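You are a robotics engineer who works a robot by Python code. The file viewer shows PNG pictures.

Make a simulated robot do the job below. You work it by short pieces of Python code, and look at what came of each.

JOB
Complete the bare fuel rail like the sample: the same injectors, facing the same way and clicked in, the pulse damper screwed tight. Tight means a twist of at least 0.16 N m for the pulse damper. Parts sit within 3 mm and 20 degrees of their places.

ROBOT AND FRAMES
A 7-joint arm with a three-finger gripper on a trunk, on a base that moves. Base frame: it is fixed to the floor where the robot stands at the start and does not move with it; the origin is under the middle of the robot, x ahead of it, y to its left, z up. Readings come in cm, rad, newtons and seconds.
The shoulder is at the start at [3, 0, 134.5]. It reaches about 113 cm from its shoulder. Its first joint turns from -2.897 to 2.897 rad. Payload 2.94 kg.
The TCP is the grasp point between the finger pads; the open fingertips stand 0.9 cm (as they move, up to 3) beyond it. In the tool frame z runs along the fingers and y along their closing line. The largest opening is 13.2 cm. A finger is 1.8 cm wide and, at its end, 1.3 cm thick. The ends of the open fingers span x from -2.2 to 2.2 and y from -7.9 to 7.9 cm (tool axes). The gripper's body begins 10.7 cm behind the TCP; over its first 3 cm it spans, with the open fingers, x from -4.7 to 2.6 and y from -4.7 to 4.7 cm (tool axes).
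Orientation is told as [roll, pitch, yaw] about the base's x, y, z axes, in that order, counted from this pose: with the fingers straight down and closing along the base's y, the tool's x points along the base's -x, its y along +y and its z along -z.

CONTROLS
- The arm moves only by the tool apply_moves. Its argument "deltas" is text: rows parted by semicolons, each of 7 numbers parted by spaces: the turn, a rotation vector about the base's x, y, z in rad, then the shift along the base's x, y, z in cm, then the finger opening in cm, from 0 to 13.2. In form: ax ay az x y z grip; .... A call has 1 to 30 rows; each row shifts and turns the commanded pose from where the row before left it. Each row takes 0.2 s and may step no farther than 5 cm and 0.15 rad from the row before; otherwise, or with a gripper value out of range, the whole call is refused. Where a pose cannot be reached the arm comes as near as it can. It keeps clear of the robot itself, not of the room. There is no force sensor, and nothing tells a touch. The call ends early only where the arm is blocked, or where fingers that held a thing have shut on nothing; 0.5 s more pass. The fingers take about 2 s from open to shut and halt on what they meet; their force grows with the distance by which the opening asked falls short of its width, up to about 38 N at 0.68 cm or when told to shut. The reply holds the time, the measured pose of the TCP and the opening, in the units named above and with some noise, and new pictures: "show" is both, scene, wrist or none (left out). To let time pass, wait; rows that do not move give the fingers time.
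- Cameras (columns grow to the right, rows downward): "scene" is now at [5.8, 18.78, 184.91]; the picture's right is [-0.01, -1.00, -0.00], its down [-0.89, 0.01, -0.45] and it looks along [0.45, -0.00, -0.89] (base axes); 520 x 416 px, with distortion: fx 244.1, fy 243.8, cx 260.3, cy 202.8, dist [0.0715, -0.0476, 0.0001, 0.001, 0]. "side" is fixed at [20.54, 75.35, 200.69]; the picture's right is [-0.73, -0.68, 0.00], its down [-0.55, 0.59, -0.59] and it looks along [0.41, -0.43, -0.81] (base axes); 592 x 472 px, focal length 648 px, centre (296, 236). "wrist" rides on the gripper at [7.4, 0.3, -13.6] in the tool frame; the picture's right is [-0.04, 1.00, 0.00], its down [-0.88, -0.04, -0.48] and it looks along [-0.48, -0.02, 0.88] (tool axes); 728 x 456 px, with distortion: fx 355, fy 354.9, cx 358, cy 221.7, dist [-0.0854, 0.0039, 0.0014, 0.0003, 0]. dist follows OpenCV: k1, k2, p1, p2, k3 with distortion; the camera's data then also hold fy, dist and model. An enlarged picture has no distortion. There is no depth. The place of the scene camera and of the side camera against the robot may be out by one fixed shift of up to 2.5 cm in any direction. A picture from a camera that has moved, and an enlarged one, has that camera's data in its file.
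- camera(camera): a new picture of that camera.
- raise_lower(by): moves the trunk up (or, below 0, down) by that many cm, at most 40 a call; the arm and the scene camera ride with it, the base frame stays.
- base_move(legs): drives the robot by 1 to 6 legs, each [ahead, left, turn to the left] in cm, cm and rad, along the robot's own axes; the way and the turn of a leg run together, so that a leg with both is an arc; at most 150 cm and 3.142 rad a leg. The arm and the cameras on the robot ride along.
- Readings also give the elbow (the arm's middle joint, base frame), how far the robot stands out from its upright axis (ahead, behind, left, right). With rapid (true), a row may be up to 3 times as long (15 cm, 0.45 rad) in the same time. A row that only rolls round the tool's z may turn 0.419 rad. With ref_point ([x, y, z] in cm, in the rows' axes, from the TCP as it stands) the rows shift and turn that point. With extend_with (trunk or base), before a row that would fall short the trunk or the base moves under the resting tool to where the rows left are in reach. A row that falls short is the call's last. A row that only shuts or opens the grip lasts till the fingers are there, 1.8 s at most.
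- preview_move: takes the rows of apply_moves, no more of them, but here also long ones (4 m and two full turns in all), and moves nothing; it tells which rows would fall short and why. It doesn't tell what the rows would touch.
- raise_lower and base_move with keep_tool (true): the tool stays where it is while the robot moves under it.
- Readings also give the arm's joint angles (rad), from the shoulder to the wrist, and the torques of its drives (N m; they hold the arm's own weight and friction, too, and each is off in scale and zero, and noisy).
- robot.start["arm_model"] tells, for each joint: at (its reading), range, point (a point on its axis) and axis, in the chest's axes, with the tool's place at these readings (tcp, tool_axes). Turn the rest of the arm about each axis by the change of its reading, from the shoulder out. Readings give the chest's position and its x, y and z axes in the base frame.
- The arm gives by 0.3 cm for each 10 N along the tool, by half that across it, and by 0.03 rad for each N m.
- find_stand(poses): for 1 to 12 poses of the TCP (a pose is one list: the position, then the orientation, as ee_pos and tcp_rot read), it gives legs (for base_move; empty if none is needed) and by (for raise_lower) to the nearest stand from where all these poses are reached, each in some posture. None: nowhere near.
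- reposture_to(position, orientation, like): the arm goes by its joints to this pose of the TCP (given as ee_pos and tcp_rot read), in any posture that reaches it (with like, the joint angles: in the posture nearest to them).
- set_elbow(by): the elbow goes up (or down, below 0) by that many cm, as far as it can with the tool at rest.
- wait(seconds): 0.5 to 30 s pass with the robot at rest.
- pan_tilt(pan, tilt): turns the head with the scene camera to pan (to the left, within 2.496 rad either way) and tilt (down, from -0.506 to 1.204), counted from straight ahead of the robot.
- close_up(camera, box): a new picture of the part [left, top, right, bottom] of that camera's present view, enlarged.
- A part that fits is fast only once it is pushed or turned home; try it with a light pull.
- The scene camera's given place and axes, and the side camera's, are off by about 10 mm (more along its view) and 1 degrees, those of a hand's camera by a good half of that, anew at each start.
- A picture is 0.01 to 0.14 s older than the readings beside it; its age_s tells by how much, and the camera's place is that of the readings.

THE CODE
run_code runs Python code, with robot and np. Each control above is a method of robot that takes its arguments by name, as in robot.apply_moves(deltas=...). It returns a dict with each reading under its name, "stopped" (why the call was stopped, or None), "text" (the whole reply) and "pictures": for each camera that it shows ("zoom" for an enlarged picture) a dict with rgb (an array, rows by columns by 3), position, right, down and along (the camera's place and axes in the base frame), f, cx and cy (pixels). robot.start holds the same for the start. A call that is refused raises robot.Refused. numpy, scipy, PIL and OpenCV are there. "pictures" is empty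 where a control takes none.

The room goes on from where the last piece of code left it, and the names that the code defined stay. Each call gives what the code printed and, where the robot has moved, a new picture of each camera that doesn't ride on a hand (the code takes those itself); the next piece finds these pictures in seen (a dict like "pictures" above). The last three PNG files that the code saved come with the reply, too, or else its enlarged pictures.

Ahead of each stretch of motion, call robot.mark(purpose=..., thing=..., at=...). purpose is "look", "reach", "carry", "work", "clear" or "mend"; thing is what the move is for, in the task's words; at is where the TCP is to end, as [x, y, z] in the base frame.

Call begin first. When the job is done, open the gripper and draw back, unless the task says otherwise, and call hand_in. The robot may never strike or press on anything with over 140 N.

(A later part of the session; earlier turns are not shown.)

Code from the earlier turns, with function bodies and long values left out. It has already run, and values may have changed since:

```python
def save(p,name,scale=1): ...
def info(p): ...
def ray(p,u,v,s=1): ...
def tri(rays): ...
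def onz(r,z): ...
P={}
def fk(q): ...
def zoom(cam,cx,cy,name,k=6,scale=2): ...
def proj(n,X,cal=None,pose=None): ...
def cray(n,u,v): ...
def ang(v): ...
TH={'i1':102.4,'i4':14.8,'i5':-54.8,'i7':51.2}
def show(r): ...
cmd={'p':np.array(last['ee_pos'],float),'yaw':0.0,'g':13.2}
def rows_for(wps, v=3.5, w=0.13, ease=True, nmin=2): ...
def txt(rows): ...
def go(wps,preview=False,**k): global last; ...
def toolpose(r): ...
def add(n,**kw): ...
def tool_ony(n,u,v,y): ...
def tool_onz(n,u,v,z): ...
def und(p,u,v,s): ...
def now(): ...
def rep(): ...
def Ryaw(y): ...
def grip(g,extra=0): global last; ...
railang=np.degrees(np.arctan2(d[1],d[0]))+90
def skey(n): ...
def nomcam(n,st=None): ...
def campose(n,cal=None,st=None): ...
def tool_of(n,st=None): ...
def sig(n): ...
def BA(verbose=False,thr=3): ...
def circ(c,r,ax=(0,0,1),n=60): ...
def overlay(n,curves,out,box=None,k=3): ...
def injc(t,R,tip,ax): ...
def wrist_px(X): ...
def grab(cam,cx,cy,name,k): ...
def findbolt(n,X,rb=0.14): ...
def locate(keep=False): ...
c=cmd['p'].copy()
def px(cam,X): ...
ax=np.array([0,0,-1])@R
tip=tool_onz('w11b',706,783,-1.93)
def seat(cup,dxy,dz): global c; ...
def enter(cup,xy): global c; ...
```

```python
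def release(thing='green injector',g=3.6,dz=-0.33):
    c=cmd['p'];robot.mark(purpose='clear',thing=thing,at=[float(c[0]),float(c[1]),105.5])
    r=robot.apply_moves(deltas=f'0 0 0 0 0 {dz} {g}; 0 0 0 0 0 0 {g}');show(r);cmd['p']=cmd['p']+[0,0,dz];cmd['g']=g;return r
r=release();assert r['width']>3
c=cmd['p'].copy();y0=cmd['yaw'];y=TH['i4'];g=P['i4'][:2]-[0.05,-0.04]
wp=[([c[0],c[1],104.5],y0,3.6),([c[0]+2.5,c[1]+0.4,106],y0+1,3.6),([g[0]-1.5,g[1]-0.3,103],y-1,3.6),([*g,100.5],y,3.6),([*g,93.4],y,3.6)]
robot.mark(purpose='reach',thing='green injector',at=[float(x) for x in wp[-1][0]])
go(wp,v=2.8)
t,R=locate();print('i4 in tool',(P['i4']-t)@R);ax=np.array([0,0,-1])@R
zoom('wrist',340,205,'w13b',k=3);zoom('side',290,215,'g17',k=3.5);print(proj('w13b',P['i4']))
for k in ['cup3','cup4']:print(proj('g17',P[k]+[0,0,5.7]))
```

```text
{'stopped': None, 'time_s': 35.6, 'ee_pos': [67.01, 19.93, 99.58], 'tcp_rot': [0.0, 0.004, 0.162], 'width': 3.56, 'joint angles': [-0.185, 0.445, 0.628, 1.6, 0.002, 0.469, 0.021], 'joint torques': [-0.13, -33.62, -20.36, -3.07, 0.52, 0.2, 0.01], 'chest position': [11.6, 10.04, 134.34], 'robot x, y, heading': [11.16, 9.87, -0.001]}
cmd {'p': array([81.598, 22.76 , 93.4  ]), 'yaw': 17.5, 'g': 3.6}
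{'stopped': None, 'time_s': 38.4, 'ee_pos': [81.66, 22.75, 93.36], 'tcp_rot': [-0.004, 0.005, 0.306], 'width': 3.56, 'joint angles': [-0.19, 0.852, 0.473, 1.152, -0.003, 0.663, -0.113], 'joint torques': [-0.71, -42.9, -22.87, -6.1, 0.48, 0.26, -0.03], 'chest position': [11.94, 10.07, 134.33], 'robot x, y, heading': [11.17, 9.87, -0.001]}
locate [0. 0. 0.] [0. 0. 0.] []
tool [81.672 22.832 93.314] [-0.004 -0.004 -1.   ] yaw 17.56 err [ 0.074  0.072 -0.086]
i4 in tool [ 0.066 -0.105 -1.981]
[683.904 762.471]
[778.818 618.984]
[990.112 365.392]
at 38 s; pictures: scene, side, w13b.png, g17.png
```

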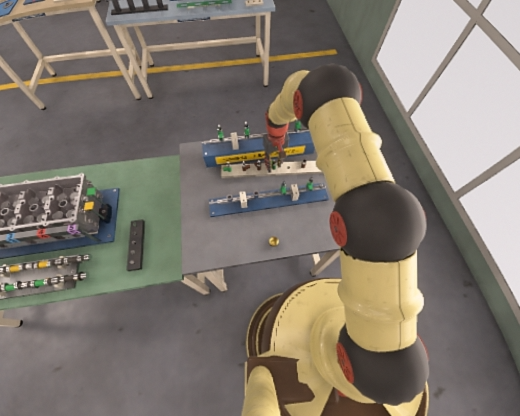

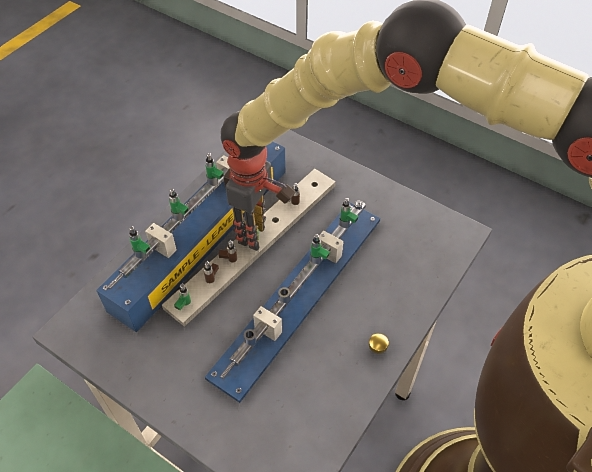

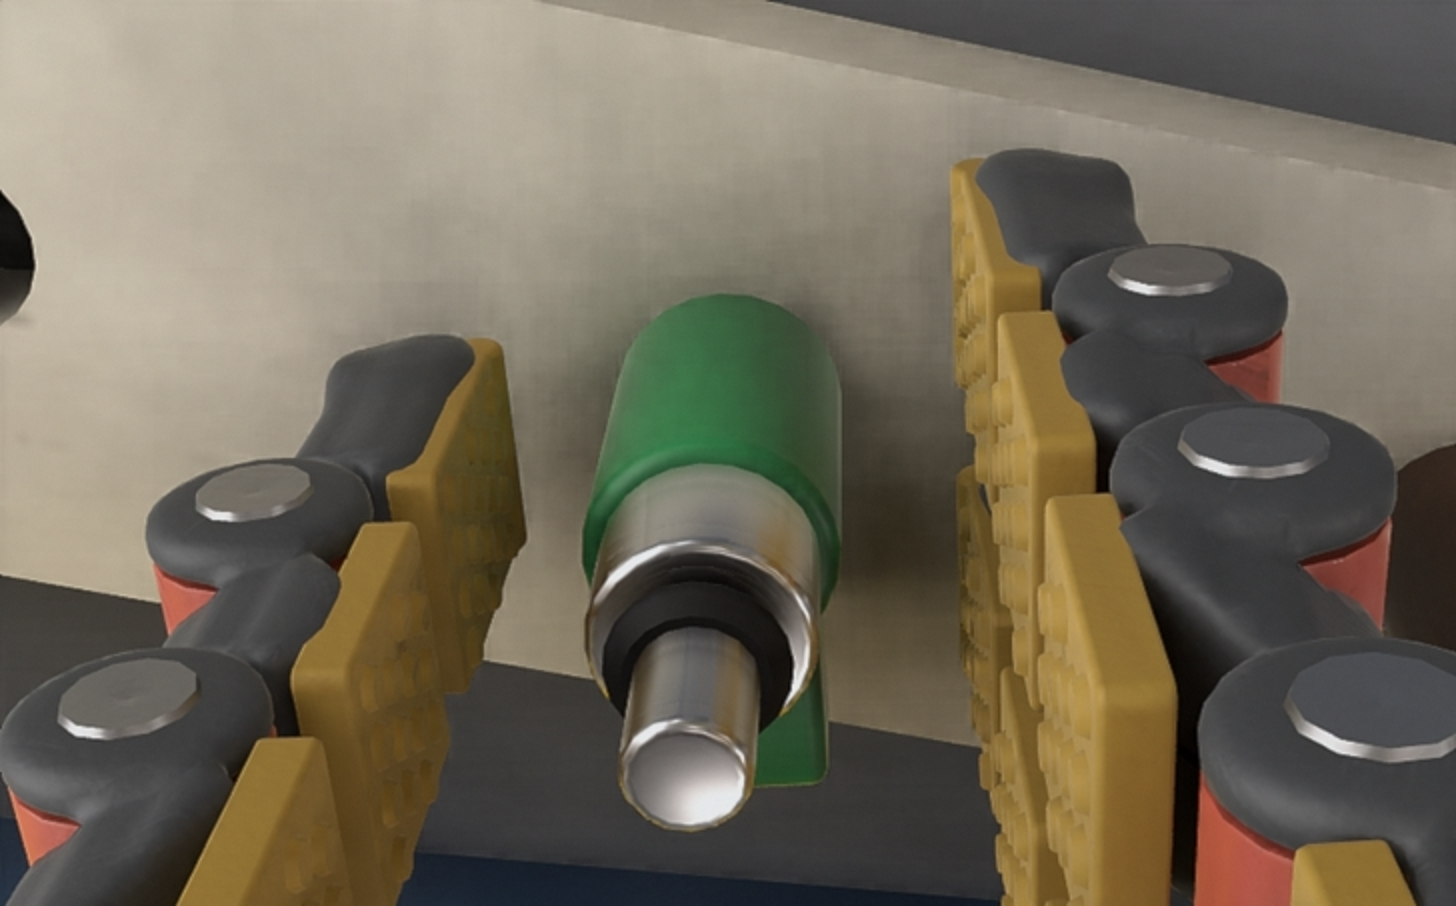

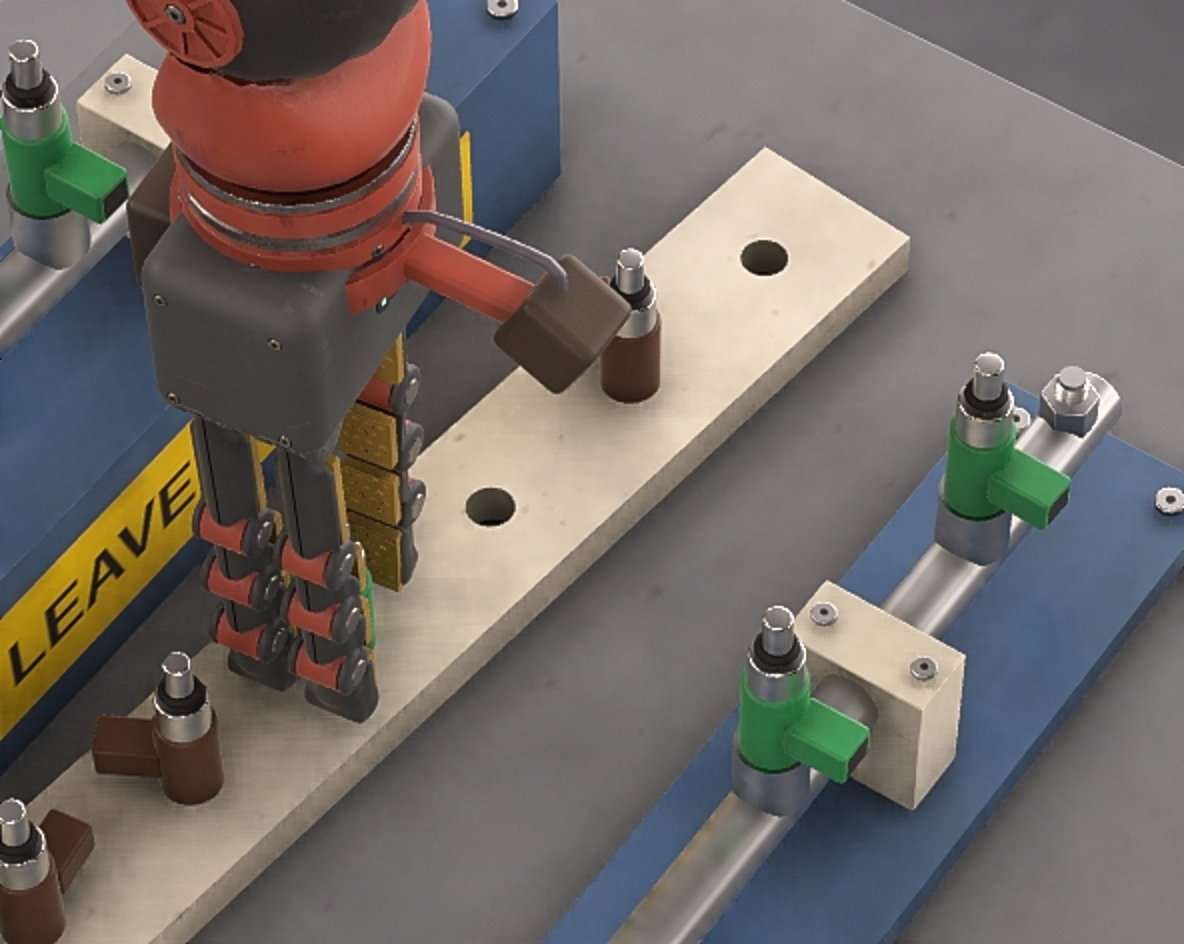

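```python
print(tool_onz('w13b',686,777,-1.9))
r=grip(0)
assert 1.5<r['width']<2.0
c=cmd['p'].copy();y=cmd['yaw'];Y=railang;q=P['cup2'][:2]+[0.08,0.05]
wp=[([c[0],c[1],97],y,0),([c[0],c[1],101],y+3,0),([c[0]-2,c[1]+0.8,103.5],y+18,0),([72,28,104],y+95,0),([q[0]+1.0,q[1]-0.2,103.3],Y-8,0),([*q,102.5],Y,0),([*q,101.2],Y,0)]
go(wp,v=2.8,w=0.14,preview=True)
robot.mark(purpose='carry',thing='green injector',at=[float(x) for x in wp[-1][0]])
go(wp,v=2.8,w=0.14)
t,R=locate(keep=True)
zoom('wrist',340,205,'w14b',k=3);zoom('side',*px('side',P['cup2']+[0,0,3]),'g18');zoom('scene',*px('scene',P['cup2']+[0,0,3]),'g19')
```

```text
[-0.095 -0.11  -1.9  ]
{'stopped': None, 'time_s': 39.6, 'ee_pos': [81.65, 22.74, 93.37], 'tcp_rot': [-0.004, 0.005, 0.306], 'width': 1.8, 'joint angles': [-0.19, 0.853, 0.473, 1.15, -0.005, 0.665, -0.112], 'joint torques': [0.02, -43.57, -23.12, -5.37, 0.35, 0.18, 0.04], 'chest position': [11.9, 10.06, 134.33], 'robot x, y, heading': [11.16, 9.87, -0.001]}
26 every row is in reach
cmd {'p': array([ 65.534,  30.443, 101.2  ]), 'yaw': np.float64(189.40704061975438), 'g': 0}
{'stopped': None, 'time_s': 45.3, 'ee_pos': [65.63, 30.39, 101.2], 'tcp_rot': [0.002, -0.002, -2.976], 'width': 1.8, 'joint angles': [-0.379, 0.435, 0.62, 1.571, 0.002, 0.511, -2.93], 'joint torques': [-0.68, -35.07, -20.39, -3.92, 0.35, 0.11, -0.08], 'chest position': [11.67, 10.11, 134.35], 'robot x, y, heading': [11.17, 9.87, -0.001]}
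locate [-0.401 -0.276 -0.423] [-0.008 -0.068 -0.067] [('b1', [-0.1, 0.0]), ('b2', [0.4, -0.3]), ('b3', [0.7, 0.5]), ('b4', [-0.9, -0.3])]
tool [ 65.585  30.399 101.079] [ 0.001 -0.001 -1.   ] yaw -170.51 err [ 0.051 -0.044 -0.121]
at 45 s; pictures: scene, side, w14b.png, g18.png, g19.png
```

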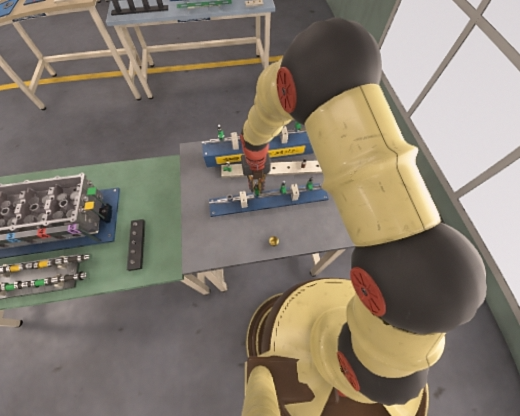

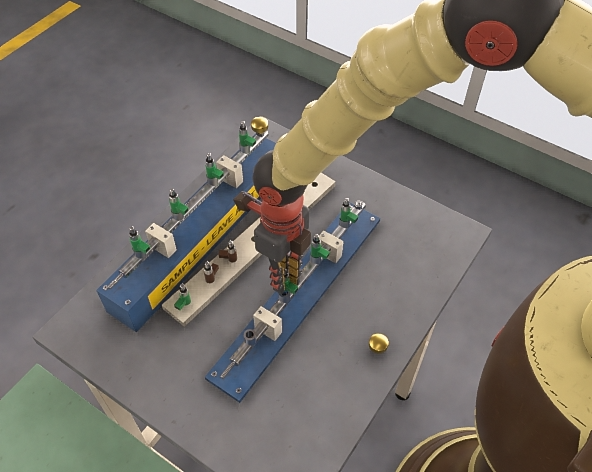

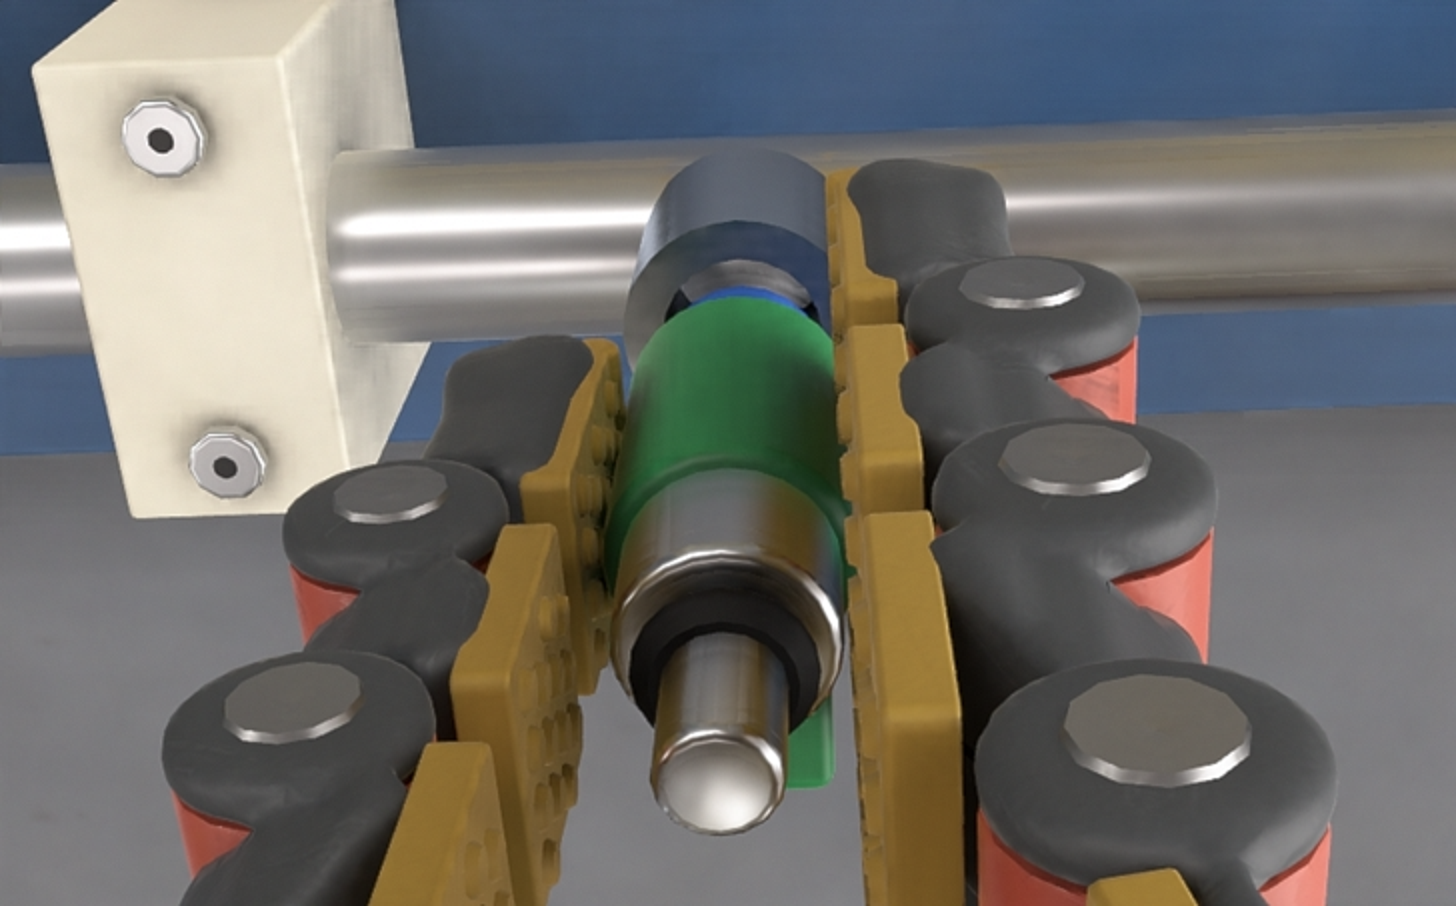

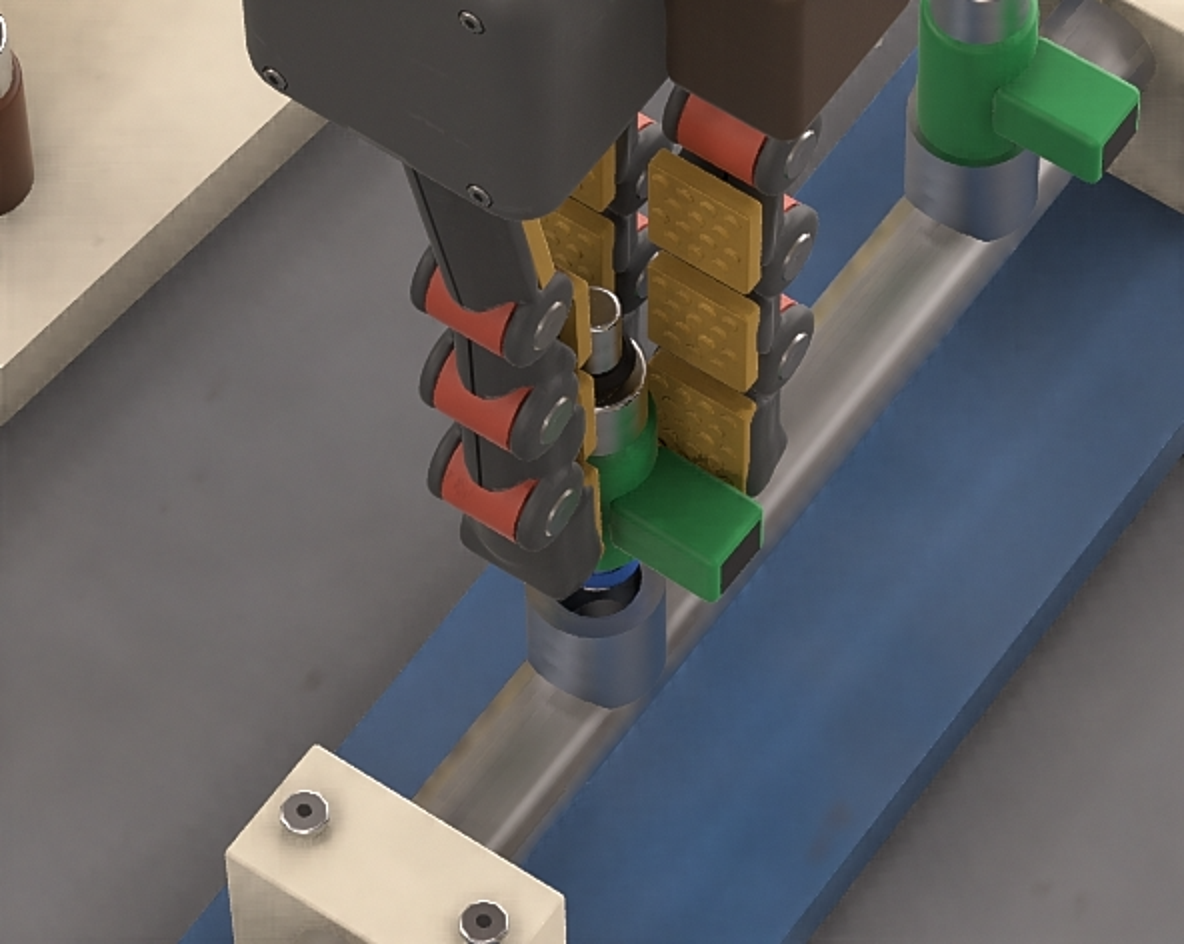

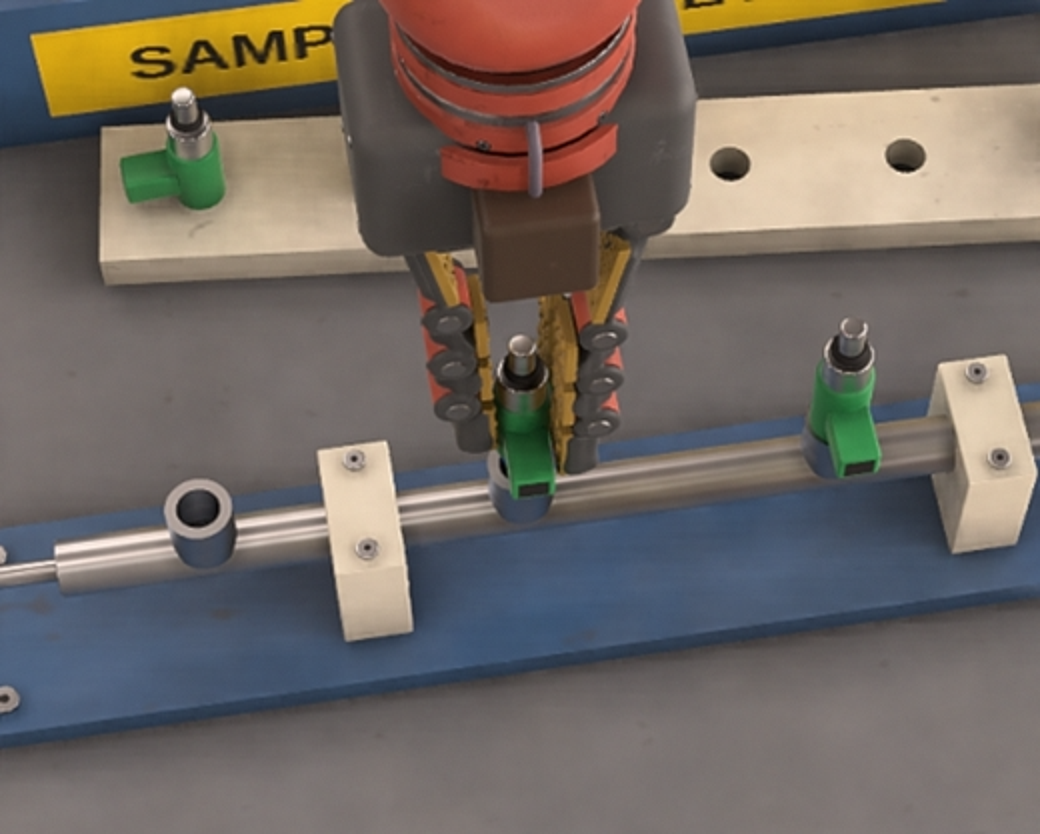

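```python
x,e=tri([cray('w14b',716,784),cray('g18',595,309)]);tip=(x-t)@R;print(tip,e)
ax=np.array([0,-0.004,1.0])
e=t+R@(tip+ax*6.9)-P['cup2'];print('spigot-cup',e)
overlay('w14b',injc(t,R,tip,ax)+[circ(P['cup2'],0.71),circ(P['cup2'],1.09)],'o2.png',k=1.5)
if np.hypot(*e[:2])<0.1:
    print(enter('cup2',cmd['p'][:2]-0.6*e[:2]))
    zoom('wrist',340,205,'w15b',k=3);zoom('side',*px('side',P['cup2']+[0,0,3]),'g20')
```

```text
[-0.122  0.094 -1.969] [0.022, 0.022]
spigot-cup [ 0.025 -0.085  0.435]
cmd {'p': array([ 65.518,  30.494, 100.194]), 'yaw': np.float64(189.40704061975438), 'g': 0}
{'stopped': None, 'time_s': 46.9, 'ee_pos': [65.58, 30.48, 100.1], 'tcp_rot': [0.0, 0.0, -2.978], 'width': 1.8, 'joint angles': [-0.379, 0.449, 0.627, 1.564, 0.003, 0.496, -2.929], 'joint torques': [-0.77, -35.26, -21.04, -4.08, 0.31, 0.16, 0.03], 'chest position': [11.63, 10.12, 134.35], 'robot x, y, heading': [11.16, 9.87, -0.001]}
locate [-0.038 -0.441  1.297] [-0.003 -0.081 -0.091] [('b1', [-0.4, 1.2]), ('b2', [0.9, -0.6]), ('b3', [1.1, -0.0]), ('b4', [-1.3, -0.6])]
tool [ 65.536  30.429 100.184] [-0.001  0.001 -1.   ] yaw -170.65 err [ 0.018 -0.065 -0.01 ]
spigot-cup [-0.031 -0.042 -0.46 ]
cmd {'p': array([65.518, 30.494, 98.564]), 'yaw': np.float64(189.40704061975438), 'g': 0}
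{'stopped': None, 'time_s': 48.2, 'ee_pos': [65.55, 30.48, 99.53], 'tcp_rot': [0.003, -0.004, -2.978], 'width': 1.8, 'joint angles': [-0.38, 0.475, 0.627, 1.543, -0.002, 0.497, -2.922], 'joint torques': [0.11, -21.29, -13.72, -2.87, 0.3, -1.3, -0.04], 'chest position': [11.07, 9.98, 134.34], 'robot x, y, heading': [11.16, 9.87, -0.001]}
locate [0.04  0.138 0.188] [-0.097  0.02   0.101] [('b1', [-0.8, 1.6]), ('b2', [0.5, -1.0]), ('b3', [1.3, 0.3]), ('b4', [-1.0, -0.4])]
tool [65.56  30.435 99.523] [-0.002 -0.001 -1.   ] yaw -170.69 err [ 0.042 -0.059  0.96 ]
tip above cup [ 0.005 -0.069  5.78 ]
cmd {'p': array([65.518, 30.494, 99.853]), 'yaw': np.float64(189.40704061975438), 'g': 0}
{'stopped': None, 'time_s': 49.2, 'ee_pos': [65.55, 30.48, 99.53], 'tcp_rot': [0.003, -0.004, -2.978], 'width': 1.8, 'joint angles': [-0.38, 0.461, 0.63, 1.557, -0.002, 0.489, -2.922], 'joint torques': [-0.66, -39.76, -24.14, -5.44, 0.52, 0.15, -0.06], 'chest position': [11.74, 10.29, 134.34], 'robot x, y, heading': [11.17, 9.87, -0.001]}
locate [0.057 0.184 0.252] [-0.094  0.017  0.1  ] [('b1', [-0.9, 1.1]), ('b2', [0.6, -0.7]), ('b3', [1.1, 0.2]), ('b4', [-0.8, -0.3])]
tool [65.559 30.431 99.525] [-0.002 -0.    -1.   ] yaw -170.7 err [ 0.041 -0.063 -0.329]
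after pull [ 0.004 -0.074  5.781]
True
at 49 s; pictures: scene, side, o2.png, w15b.png, g20.png
```

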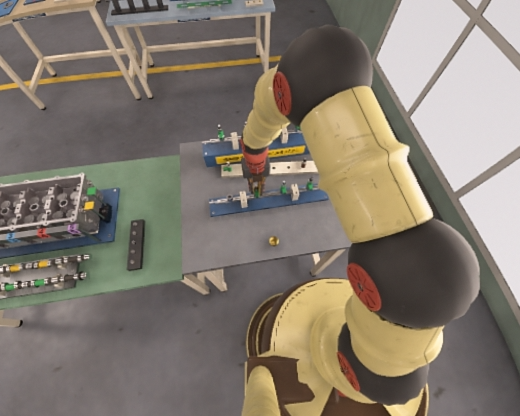

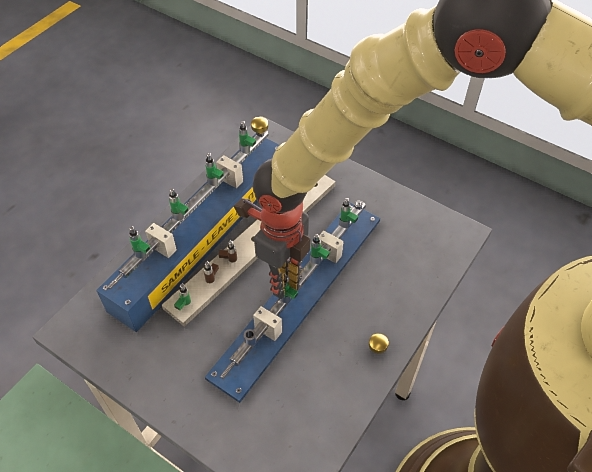

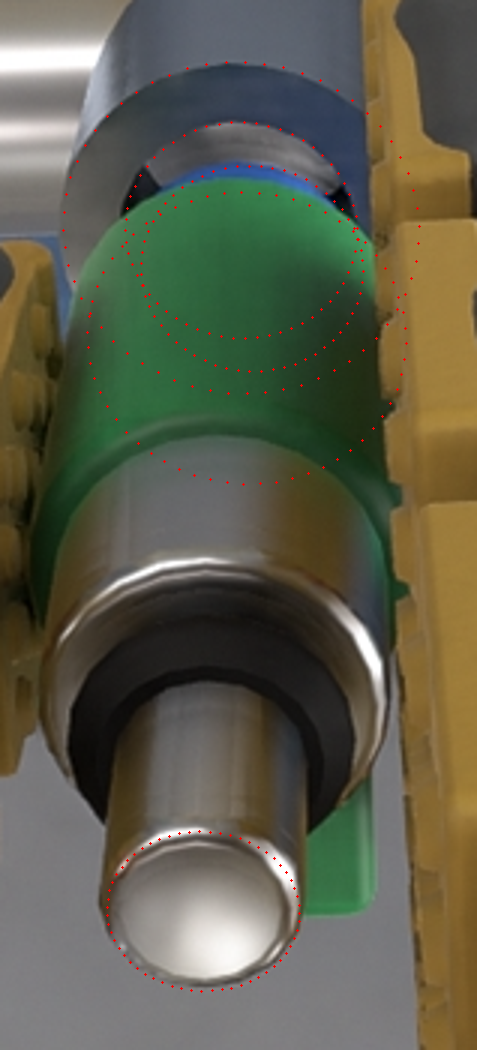

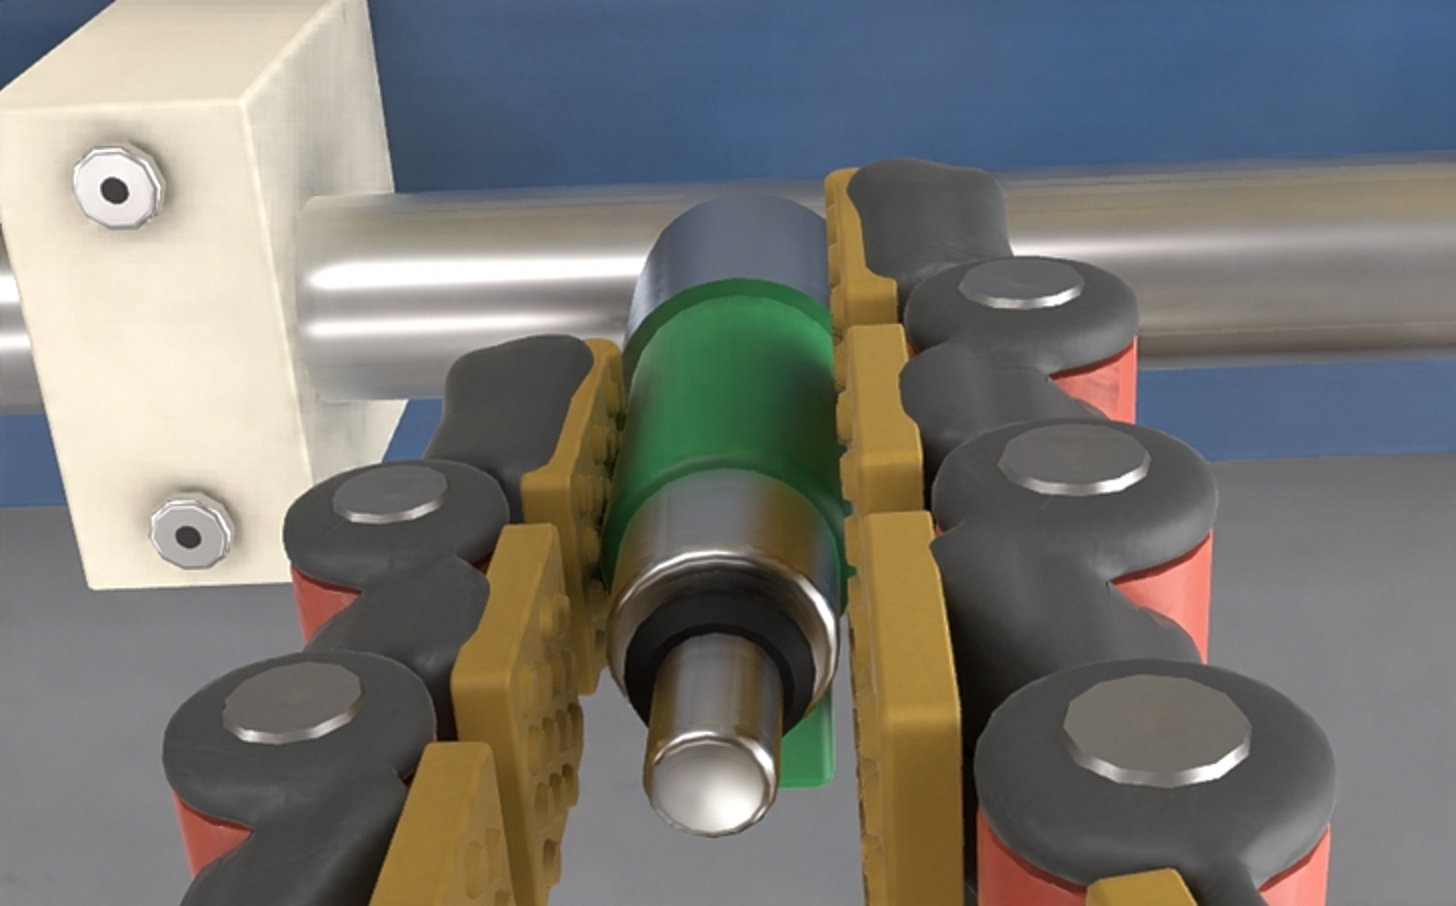

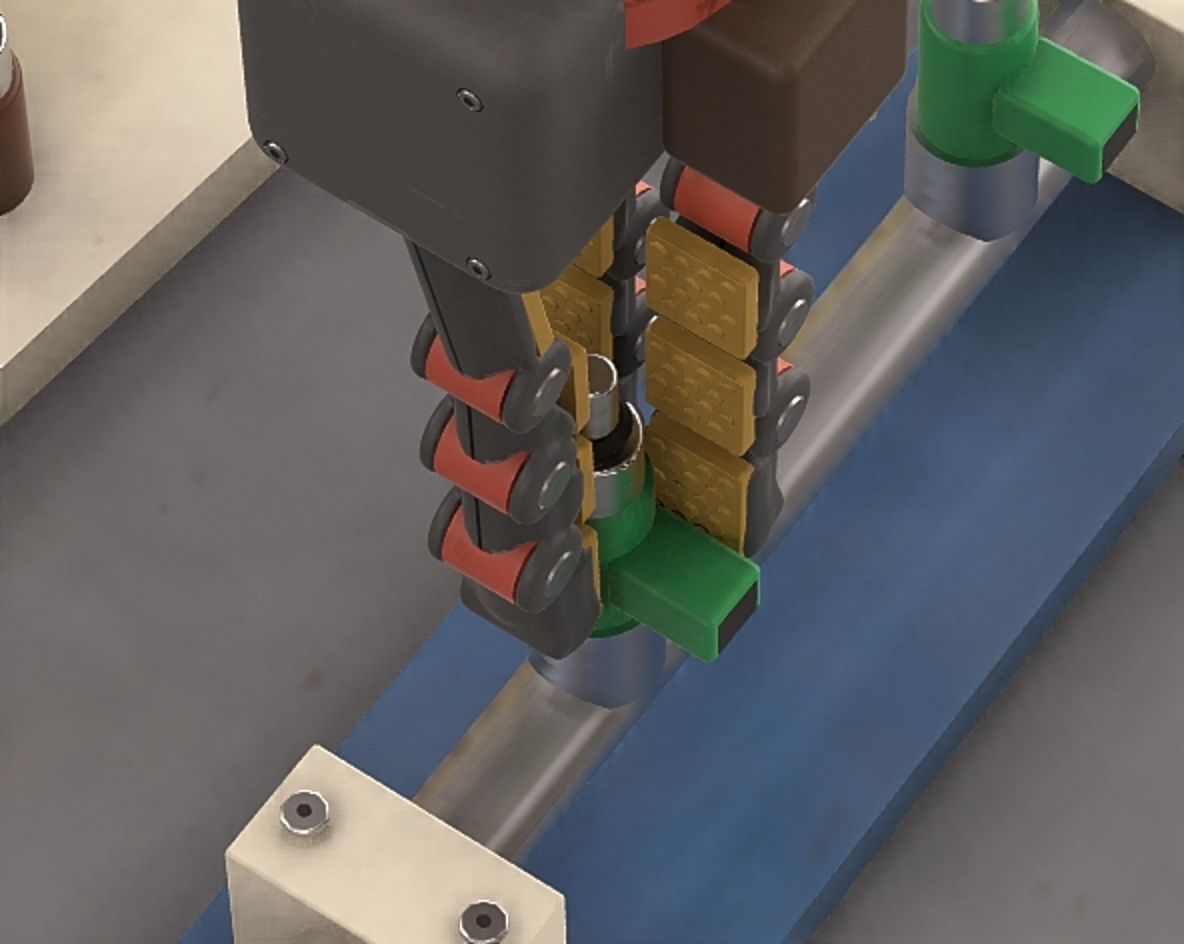

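```python
print('stand edge',onz(cray('c1',112,553),96.1),onz(cray('c2',762,430),96.1))
A=onz(cray('c1',112,553),96.1);B=onz(cray('c2',762,430),96.1);u=(B-A)[:2];u/=np.linalg.norm(u);v=(P['i1']-A)[:2];dist=abs(u[0]*v[1]-u[1]*v[0]);print('gap',dist);assert dist>3.95
r=release(g=2.7);assert 2.5<r['width']<2.9
c=cmd['p'].copy();y0=cmd['yaw'];y=TH['i1'];g=P['i1'][:2]-[0.06,-0.0]
wp=[([c[0],c[1],105],y0,2.7),([c[0]+2.5,c[1]+0.8,106.3],y0-6,2.7),([g[0]-1.5,g[1]-1,104],y+5,2.7),([*g,102],y,2.7),([*g,97.3],y,2.7)]
go(wp,v=2.8,w=0.14,preview=True)
robot.mark(purpose='reach',thing='green injector',at=[float(g[0]),float(g[1]),93.7])
go(wp,v=2.8,w=0.14)
t,R=locate();print('i1 in tool',(P['i1']-t)@R)
zoom('wrist',364,228,'w16',k=1);zoom('side',185,265,'g21',k=3.5);print(proj('w16',P['i1']))
```

```text
stand edge [83.016 53.051 96.1  ] [91.003  3.996 96.1  ]
gap 4.189098106045499
{'stopped': None, 'time_s': 50.2, 'ee_pos': [65.59, 30.5, 99.56], 'tcp_rot': [0.003, -0.004, -2.978], 'width': 2.68, 'joint angles': [-0.38, 0.463, 0.628, 1.555, -0.002, 0.492, -2.922], 'joint torques': [0.28, -34.58, -20.71, -3.41, 0.4, 0.03, -0.03], 'chest position': [11.63, 10.12, 134.4], 'robot x, y, heading': [11.16, 9.87, -0.001]}
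17 every row is in reach
cmd {'p': array([80.439, 42.445, 97.3  ]), 'yaw': 103.3, 'g': 2.7}
{'stopped': None, 'time_s': 54.2, 'ee_pos': [80.45, 42.63, 97.4], 'tcp_rot': [0.001, -0.001, 1.808], 'width': 2.68, 'joint angles': [-0.456, 0.92, 0.372, 1.04, 0.002, 0.801, -1.353], 'joint torques': [0.34, -45.59, -22.85, -6.33, 0.36, 0.17, -0.02], 'chest position': [11.73, 10.41, 134.45], 'robot x, y, heading': [11.16, 9.87, -0.001]}
locate [-0.533 -0.81   2.803] [ 0.017 -0.038 -0.116] [('b1', [-0.2, -0.7]), ('sb2', [0.1, 0.2])]
tool [80.222 42.507 97.198] [ 0.     0.001 -1.   ] yaw 103.79 err [-0.216  0.063 -0.102]
i1 in tool [ 0.128 -0.253  1.913]
[673.118 420.063]
at 54 s; pictures: scene, side, w16.png, g21.png
```

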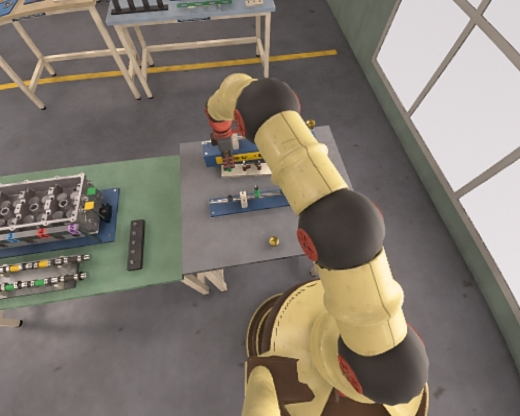

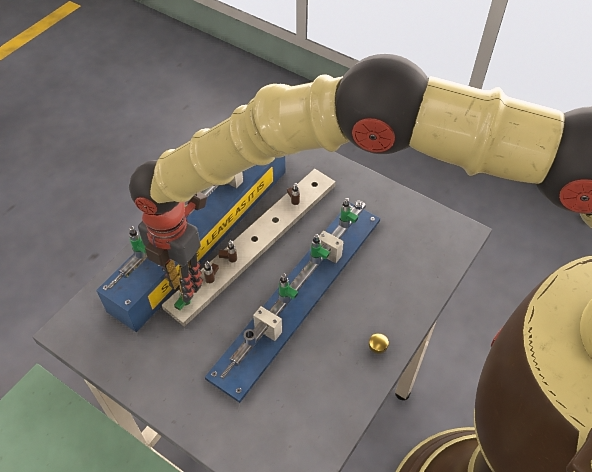

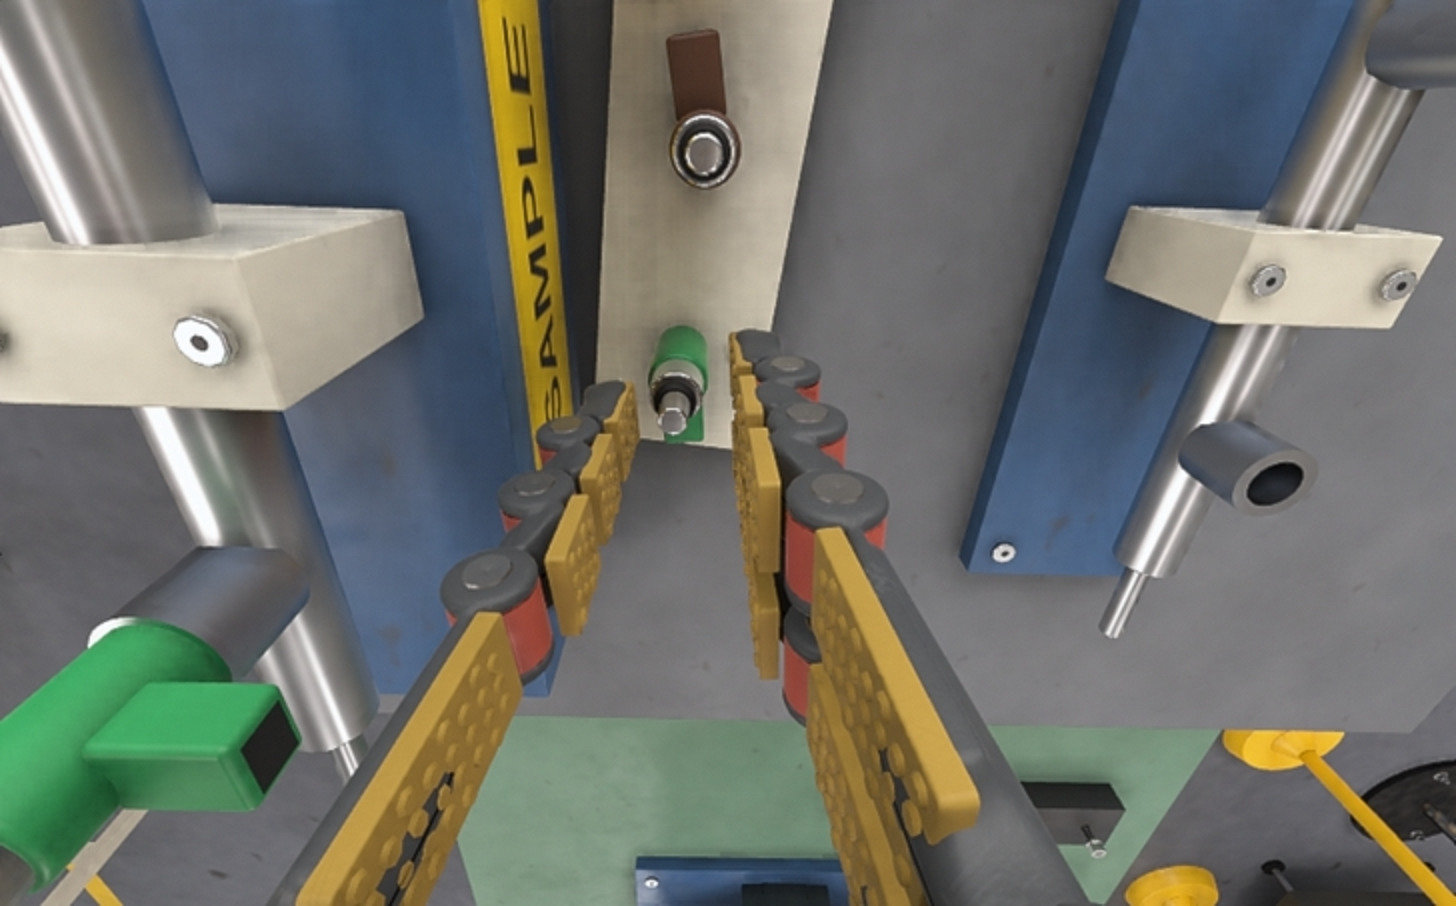

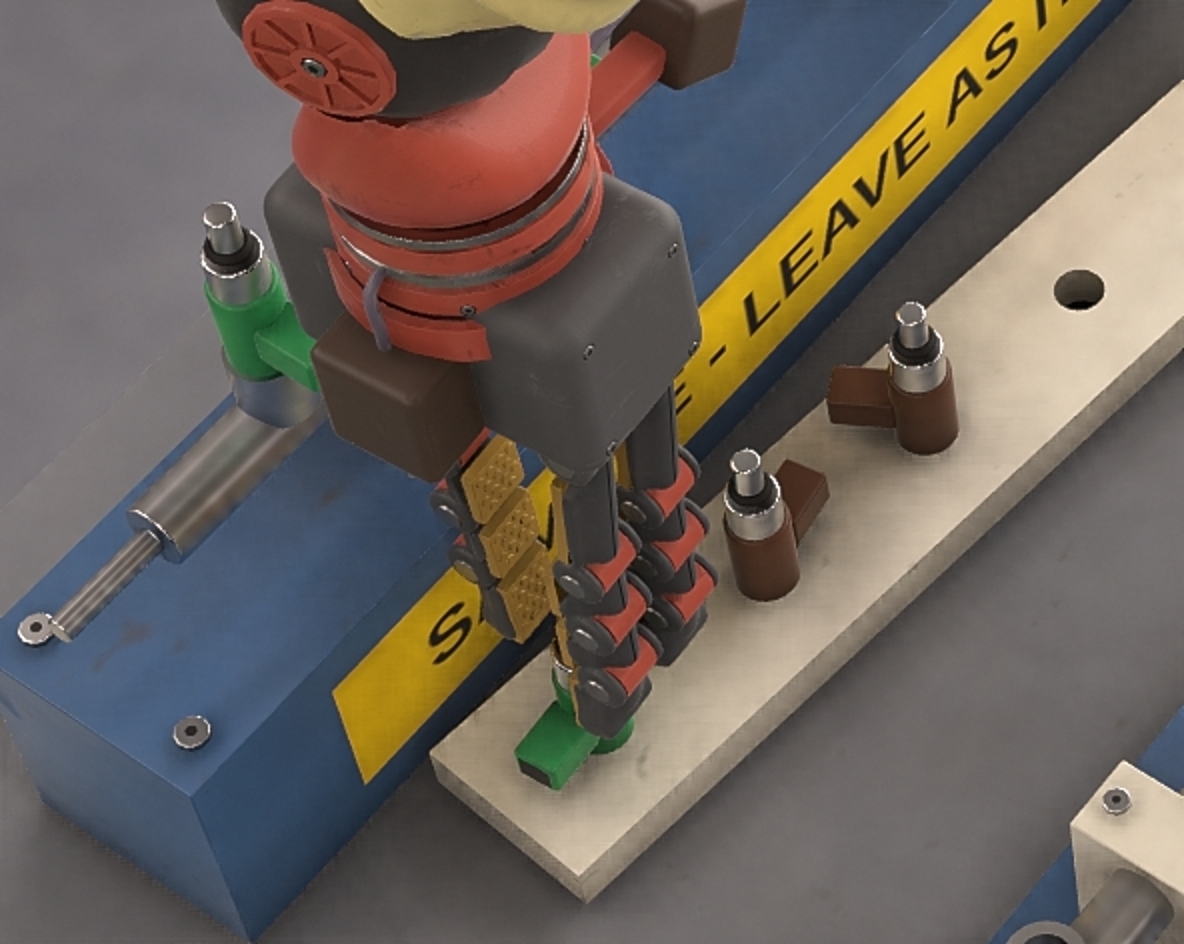

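```python
x,e=tri([cray('w16',283,695),cray('s1',540,655)]);print('sample plug in tool',(x-t)@R,x,e)
g=cmd['p'][:2]+[0.17,-0.05]
go([([*g,96.3],cmd['yaw'],2.7),([*g,93.7],cmd['yaw'],2.7)],v=1.4)
t,R=locate();print('i1 in tool',(P['i1']-t)@R)
zoom('wrist',340,205,'w17b',k=3);print(proj('w17b',P['i1']))
```

```text
sample plug in tool [-0.668 -6.288 -6.053] [ 86.169  44.652 103.253] [0.156, 0.156]
cmd {'p': array([80.609, 42.395, 93.7  ]), 'yaw': 103.3, 'g': 2.7}
{'stopped': None, 'time_s': 55.5, 'ee_pos': [80.66, 42.47, 93.7], 'tcp_rot': [0.001, -0.001, 1.808], 'width': 2.68, 'joint angles': [-0.454, 0.983, 0.375, 1.002, 0.002, 0.773, -1.356], 'joint torques': [-0.32, -46.57, -23.49, -5.47, 0.42, 0.17, 0.06], 'chest position': [11.76, 10.41, 134.45], 'robot x, y, heading': [11.17, 9.87, -0.001]}
locate [0. 0. 0.] [0. 0. 0.] []
tool [80.631 42.396 93.769] [ 0.     0.001 -1.   ] yaw 103.75 err [0.023 0.002 0.069]
i1 in tool [-0.08   0.117 -1.515]
[725.718 738.917]
at 55 s; pictures: scene, side, w17b.png
```

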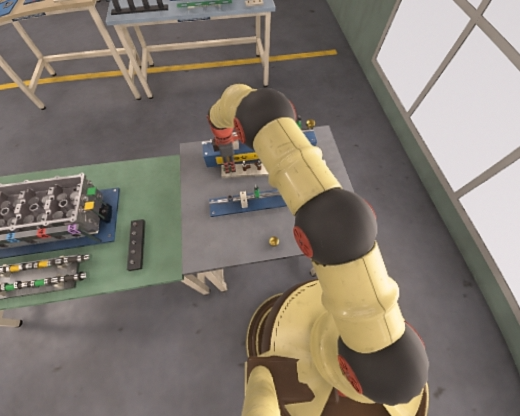

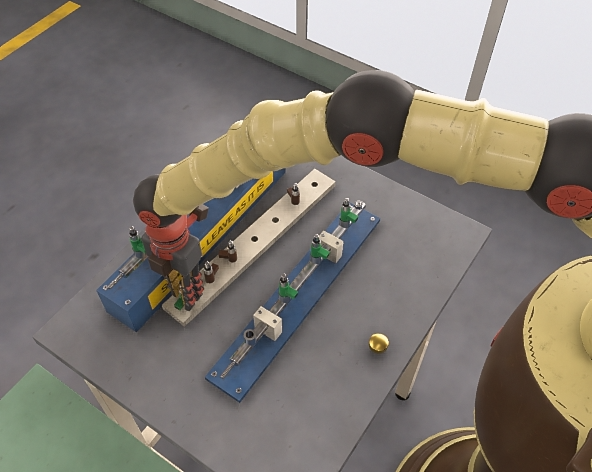

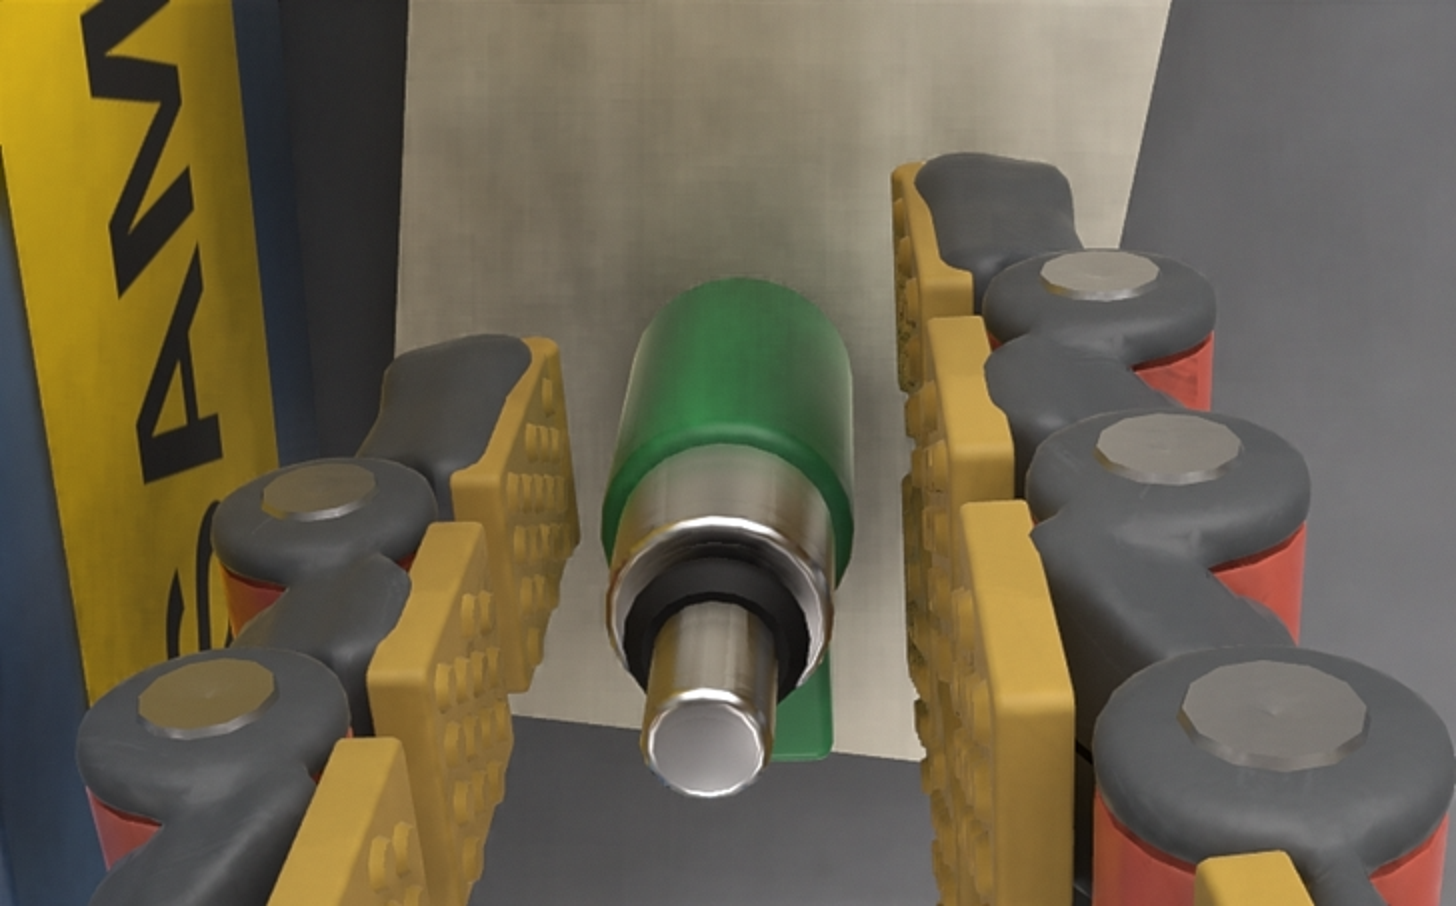

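```python
print(tool_onz('w17b',706,745,-1.58))
r=grip(0)
assert 1.5<r['width']<2.0
c=cmd['p'].copy();y=cmd['yaw'];Y=railang;q=P['cup1'][:2]+[0.07,0.08]
wp=[([c[0],c[1],97.5],y,0),([c[0]-0.3,c[1],101],y+1,0),([c[0]-2.5,c[1],103.5],y+12,0),([72,41.7,104.3],y+46,0),([q[0]+1.0,q[1],103.6],Y-5,0),([*q,102.8],Y,0),([*q,101.5],Y,0)]
robot.mark(purpose='carry',thing='green injector',at=[float(x) for x in wp[-1][0]])
go(wp,v=2.6,w=0.14)
t,R=locate(keep=True)
zoom('wrist',340,205,'w18b',k=3);zoom('side',*px('side',P['cup1']+[0,0,3]),'g22')
```

```text
[-0.078 -0.004 -1.58 ]
{'stopped': None, 'time_s': 56.4, 'ee_pos': [80.57, 42.43, 93.6], 'tcp_rot': [0.001, 0.001, 1.802], 'width': 1.81, 'joint angles': [-0.454, 0.986, 0.374, 1.0, 0.0, 0.777, -1.347], 'joint torques': [0.21, -46.78, -24.27, -6.13, 0.35, 0.23, -0.06], 'chest position': [11.76, 10.42, 134.45], 'robot x, y, heading': [11.16, 9.87, -0.001]}
cmd {'p': array([ 63.782,  41.026, 101.5  ]), 'yaw': np.float64(189.40704061975438), 'g': 0}
{'stopped': None, 'time_s': 60.0, 'ee_pos': [63.91, 41.1, 101.4], 'tcp_rot': [-0.002, 0.002, -2.977], 'width': 1.81, 'joint angles': [-0.559, 0.499, 0.569, 1.506, 0.002, 0.56, -2.749], 'joint torques': [-0.42, -36.5, -20.93, -4.37, 0.35, 0.14, 0.1], 'chest position': [11.52, 10.32, 134.45], 'robot x, y, heading': [11.17, 9.87, -0.001]}
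locate [-0.077  0.066 -0.043] [-0.022 -0.015 -0.013] [('b1', [0.1, 0.8]), ('b2', [-0.1, -0.7])]
tool [ 63.761  41.041 101.434] [ 0.     0.002 -1.   ] yaw -170.48 err [-0.021  0.015 -0.066]
at 60 s; pictures: scene, side, w18b.png, g22.png
```

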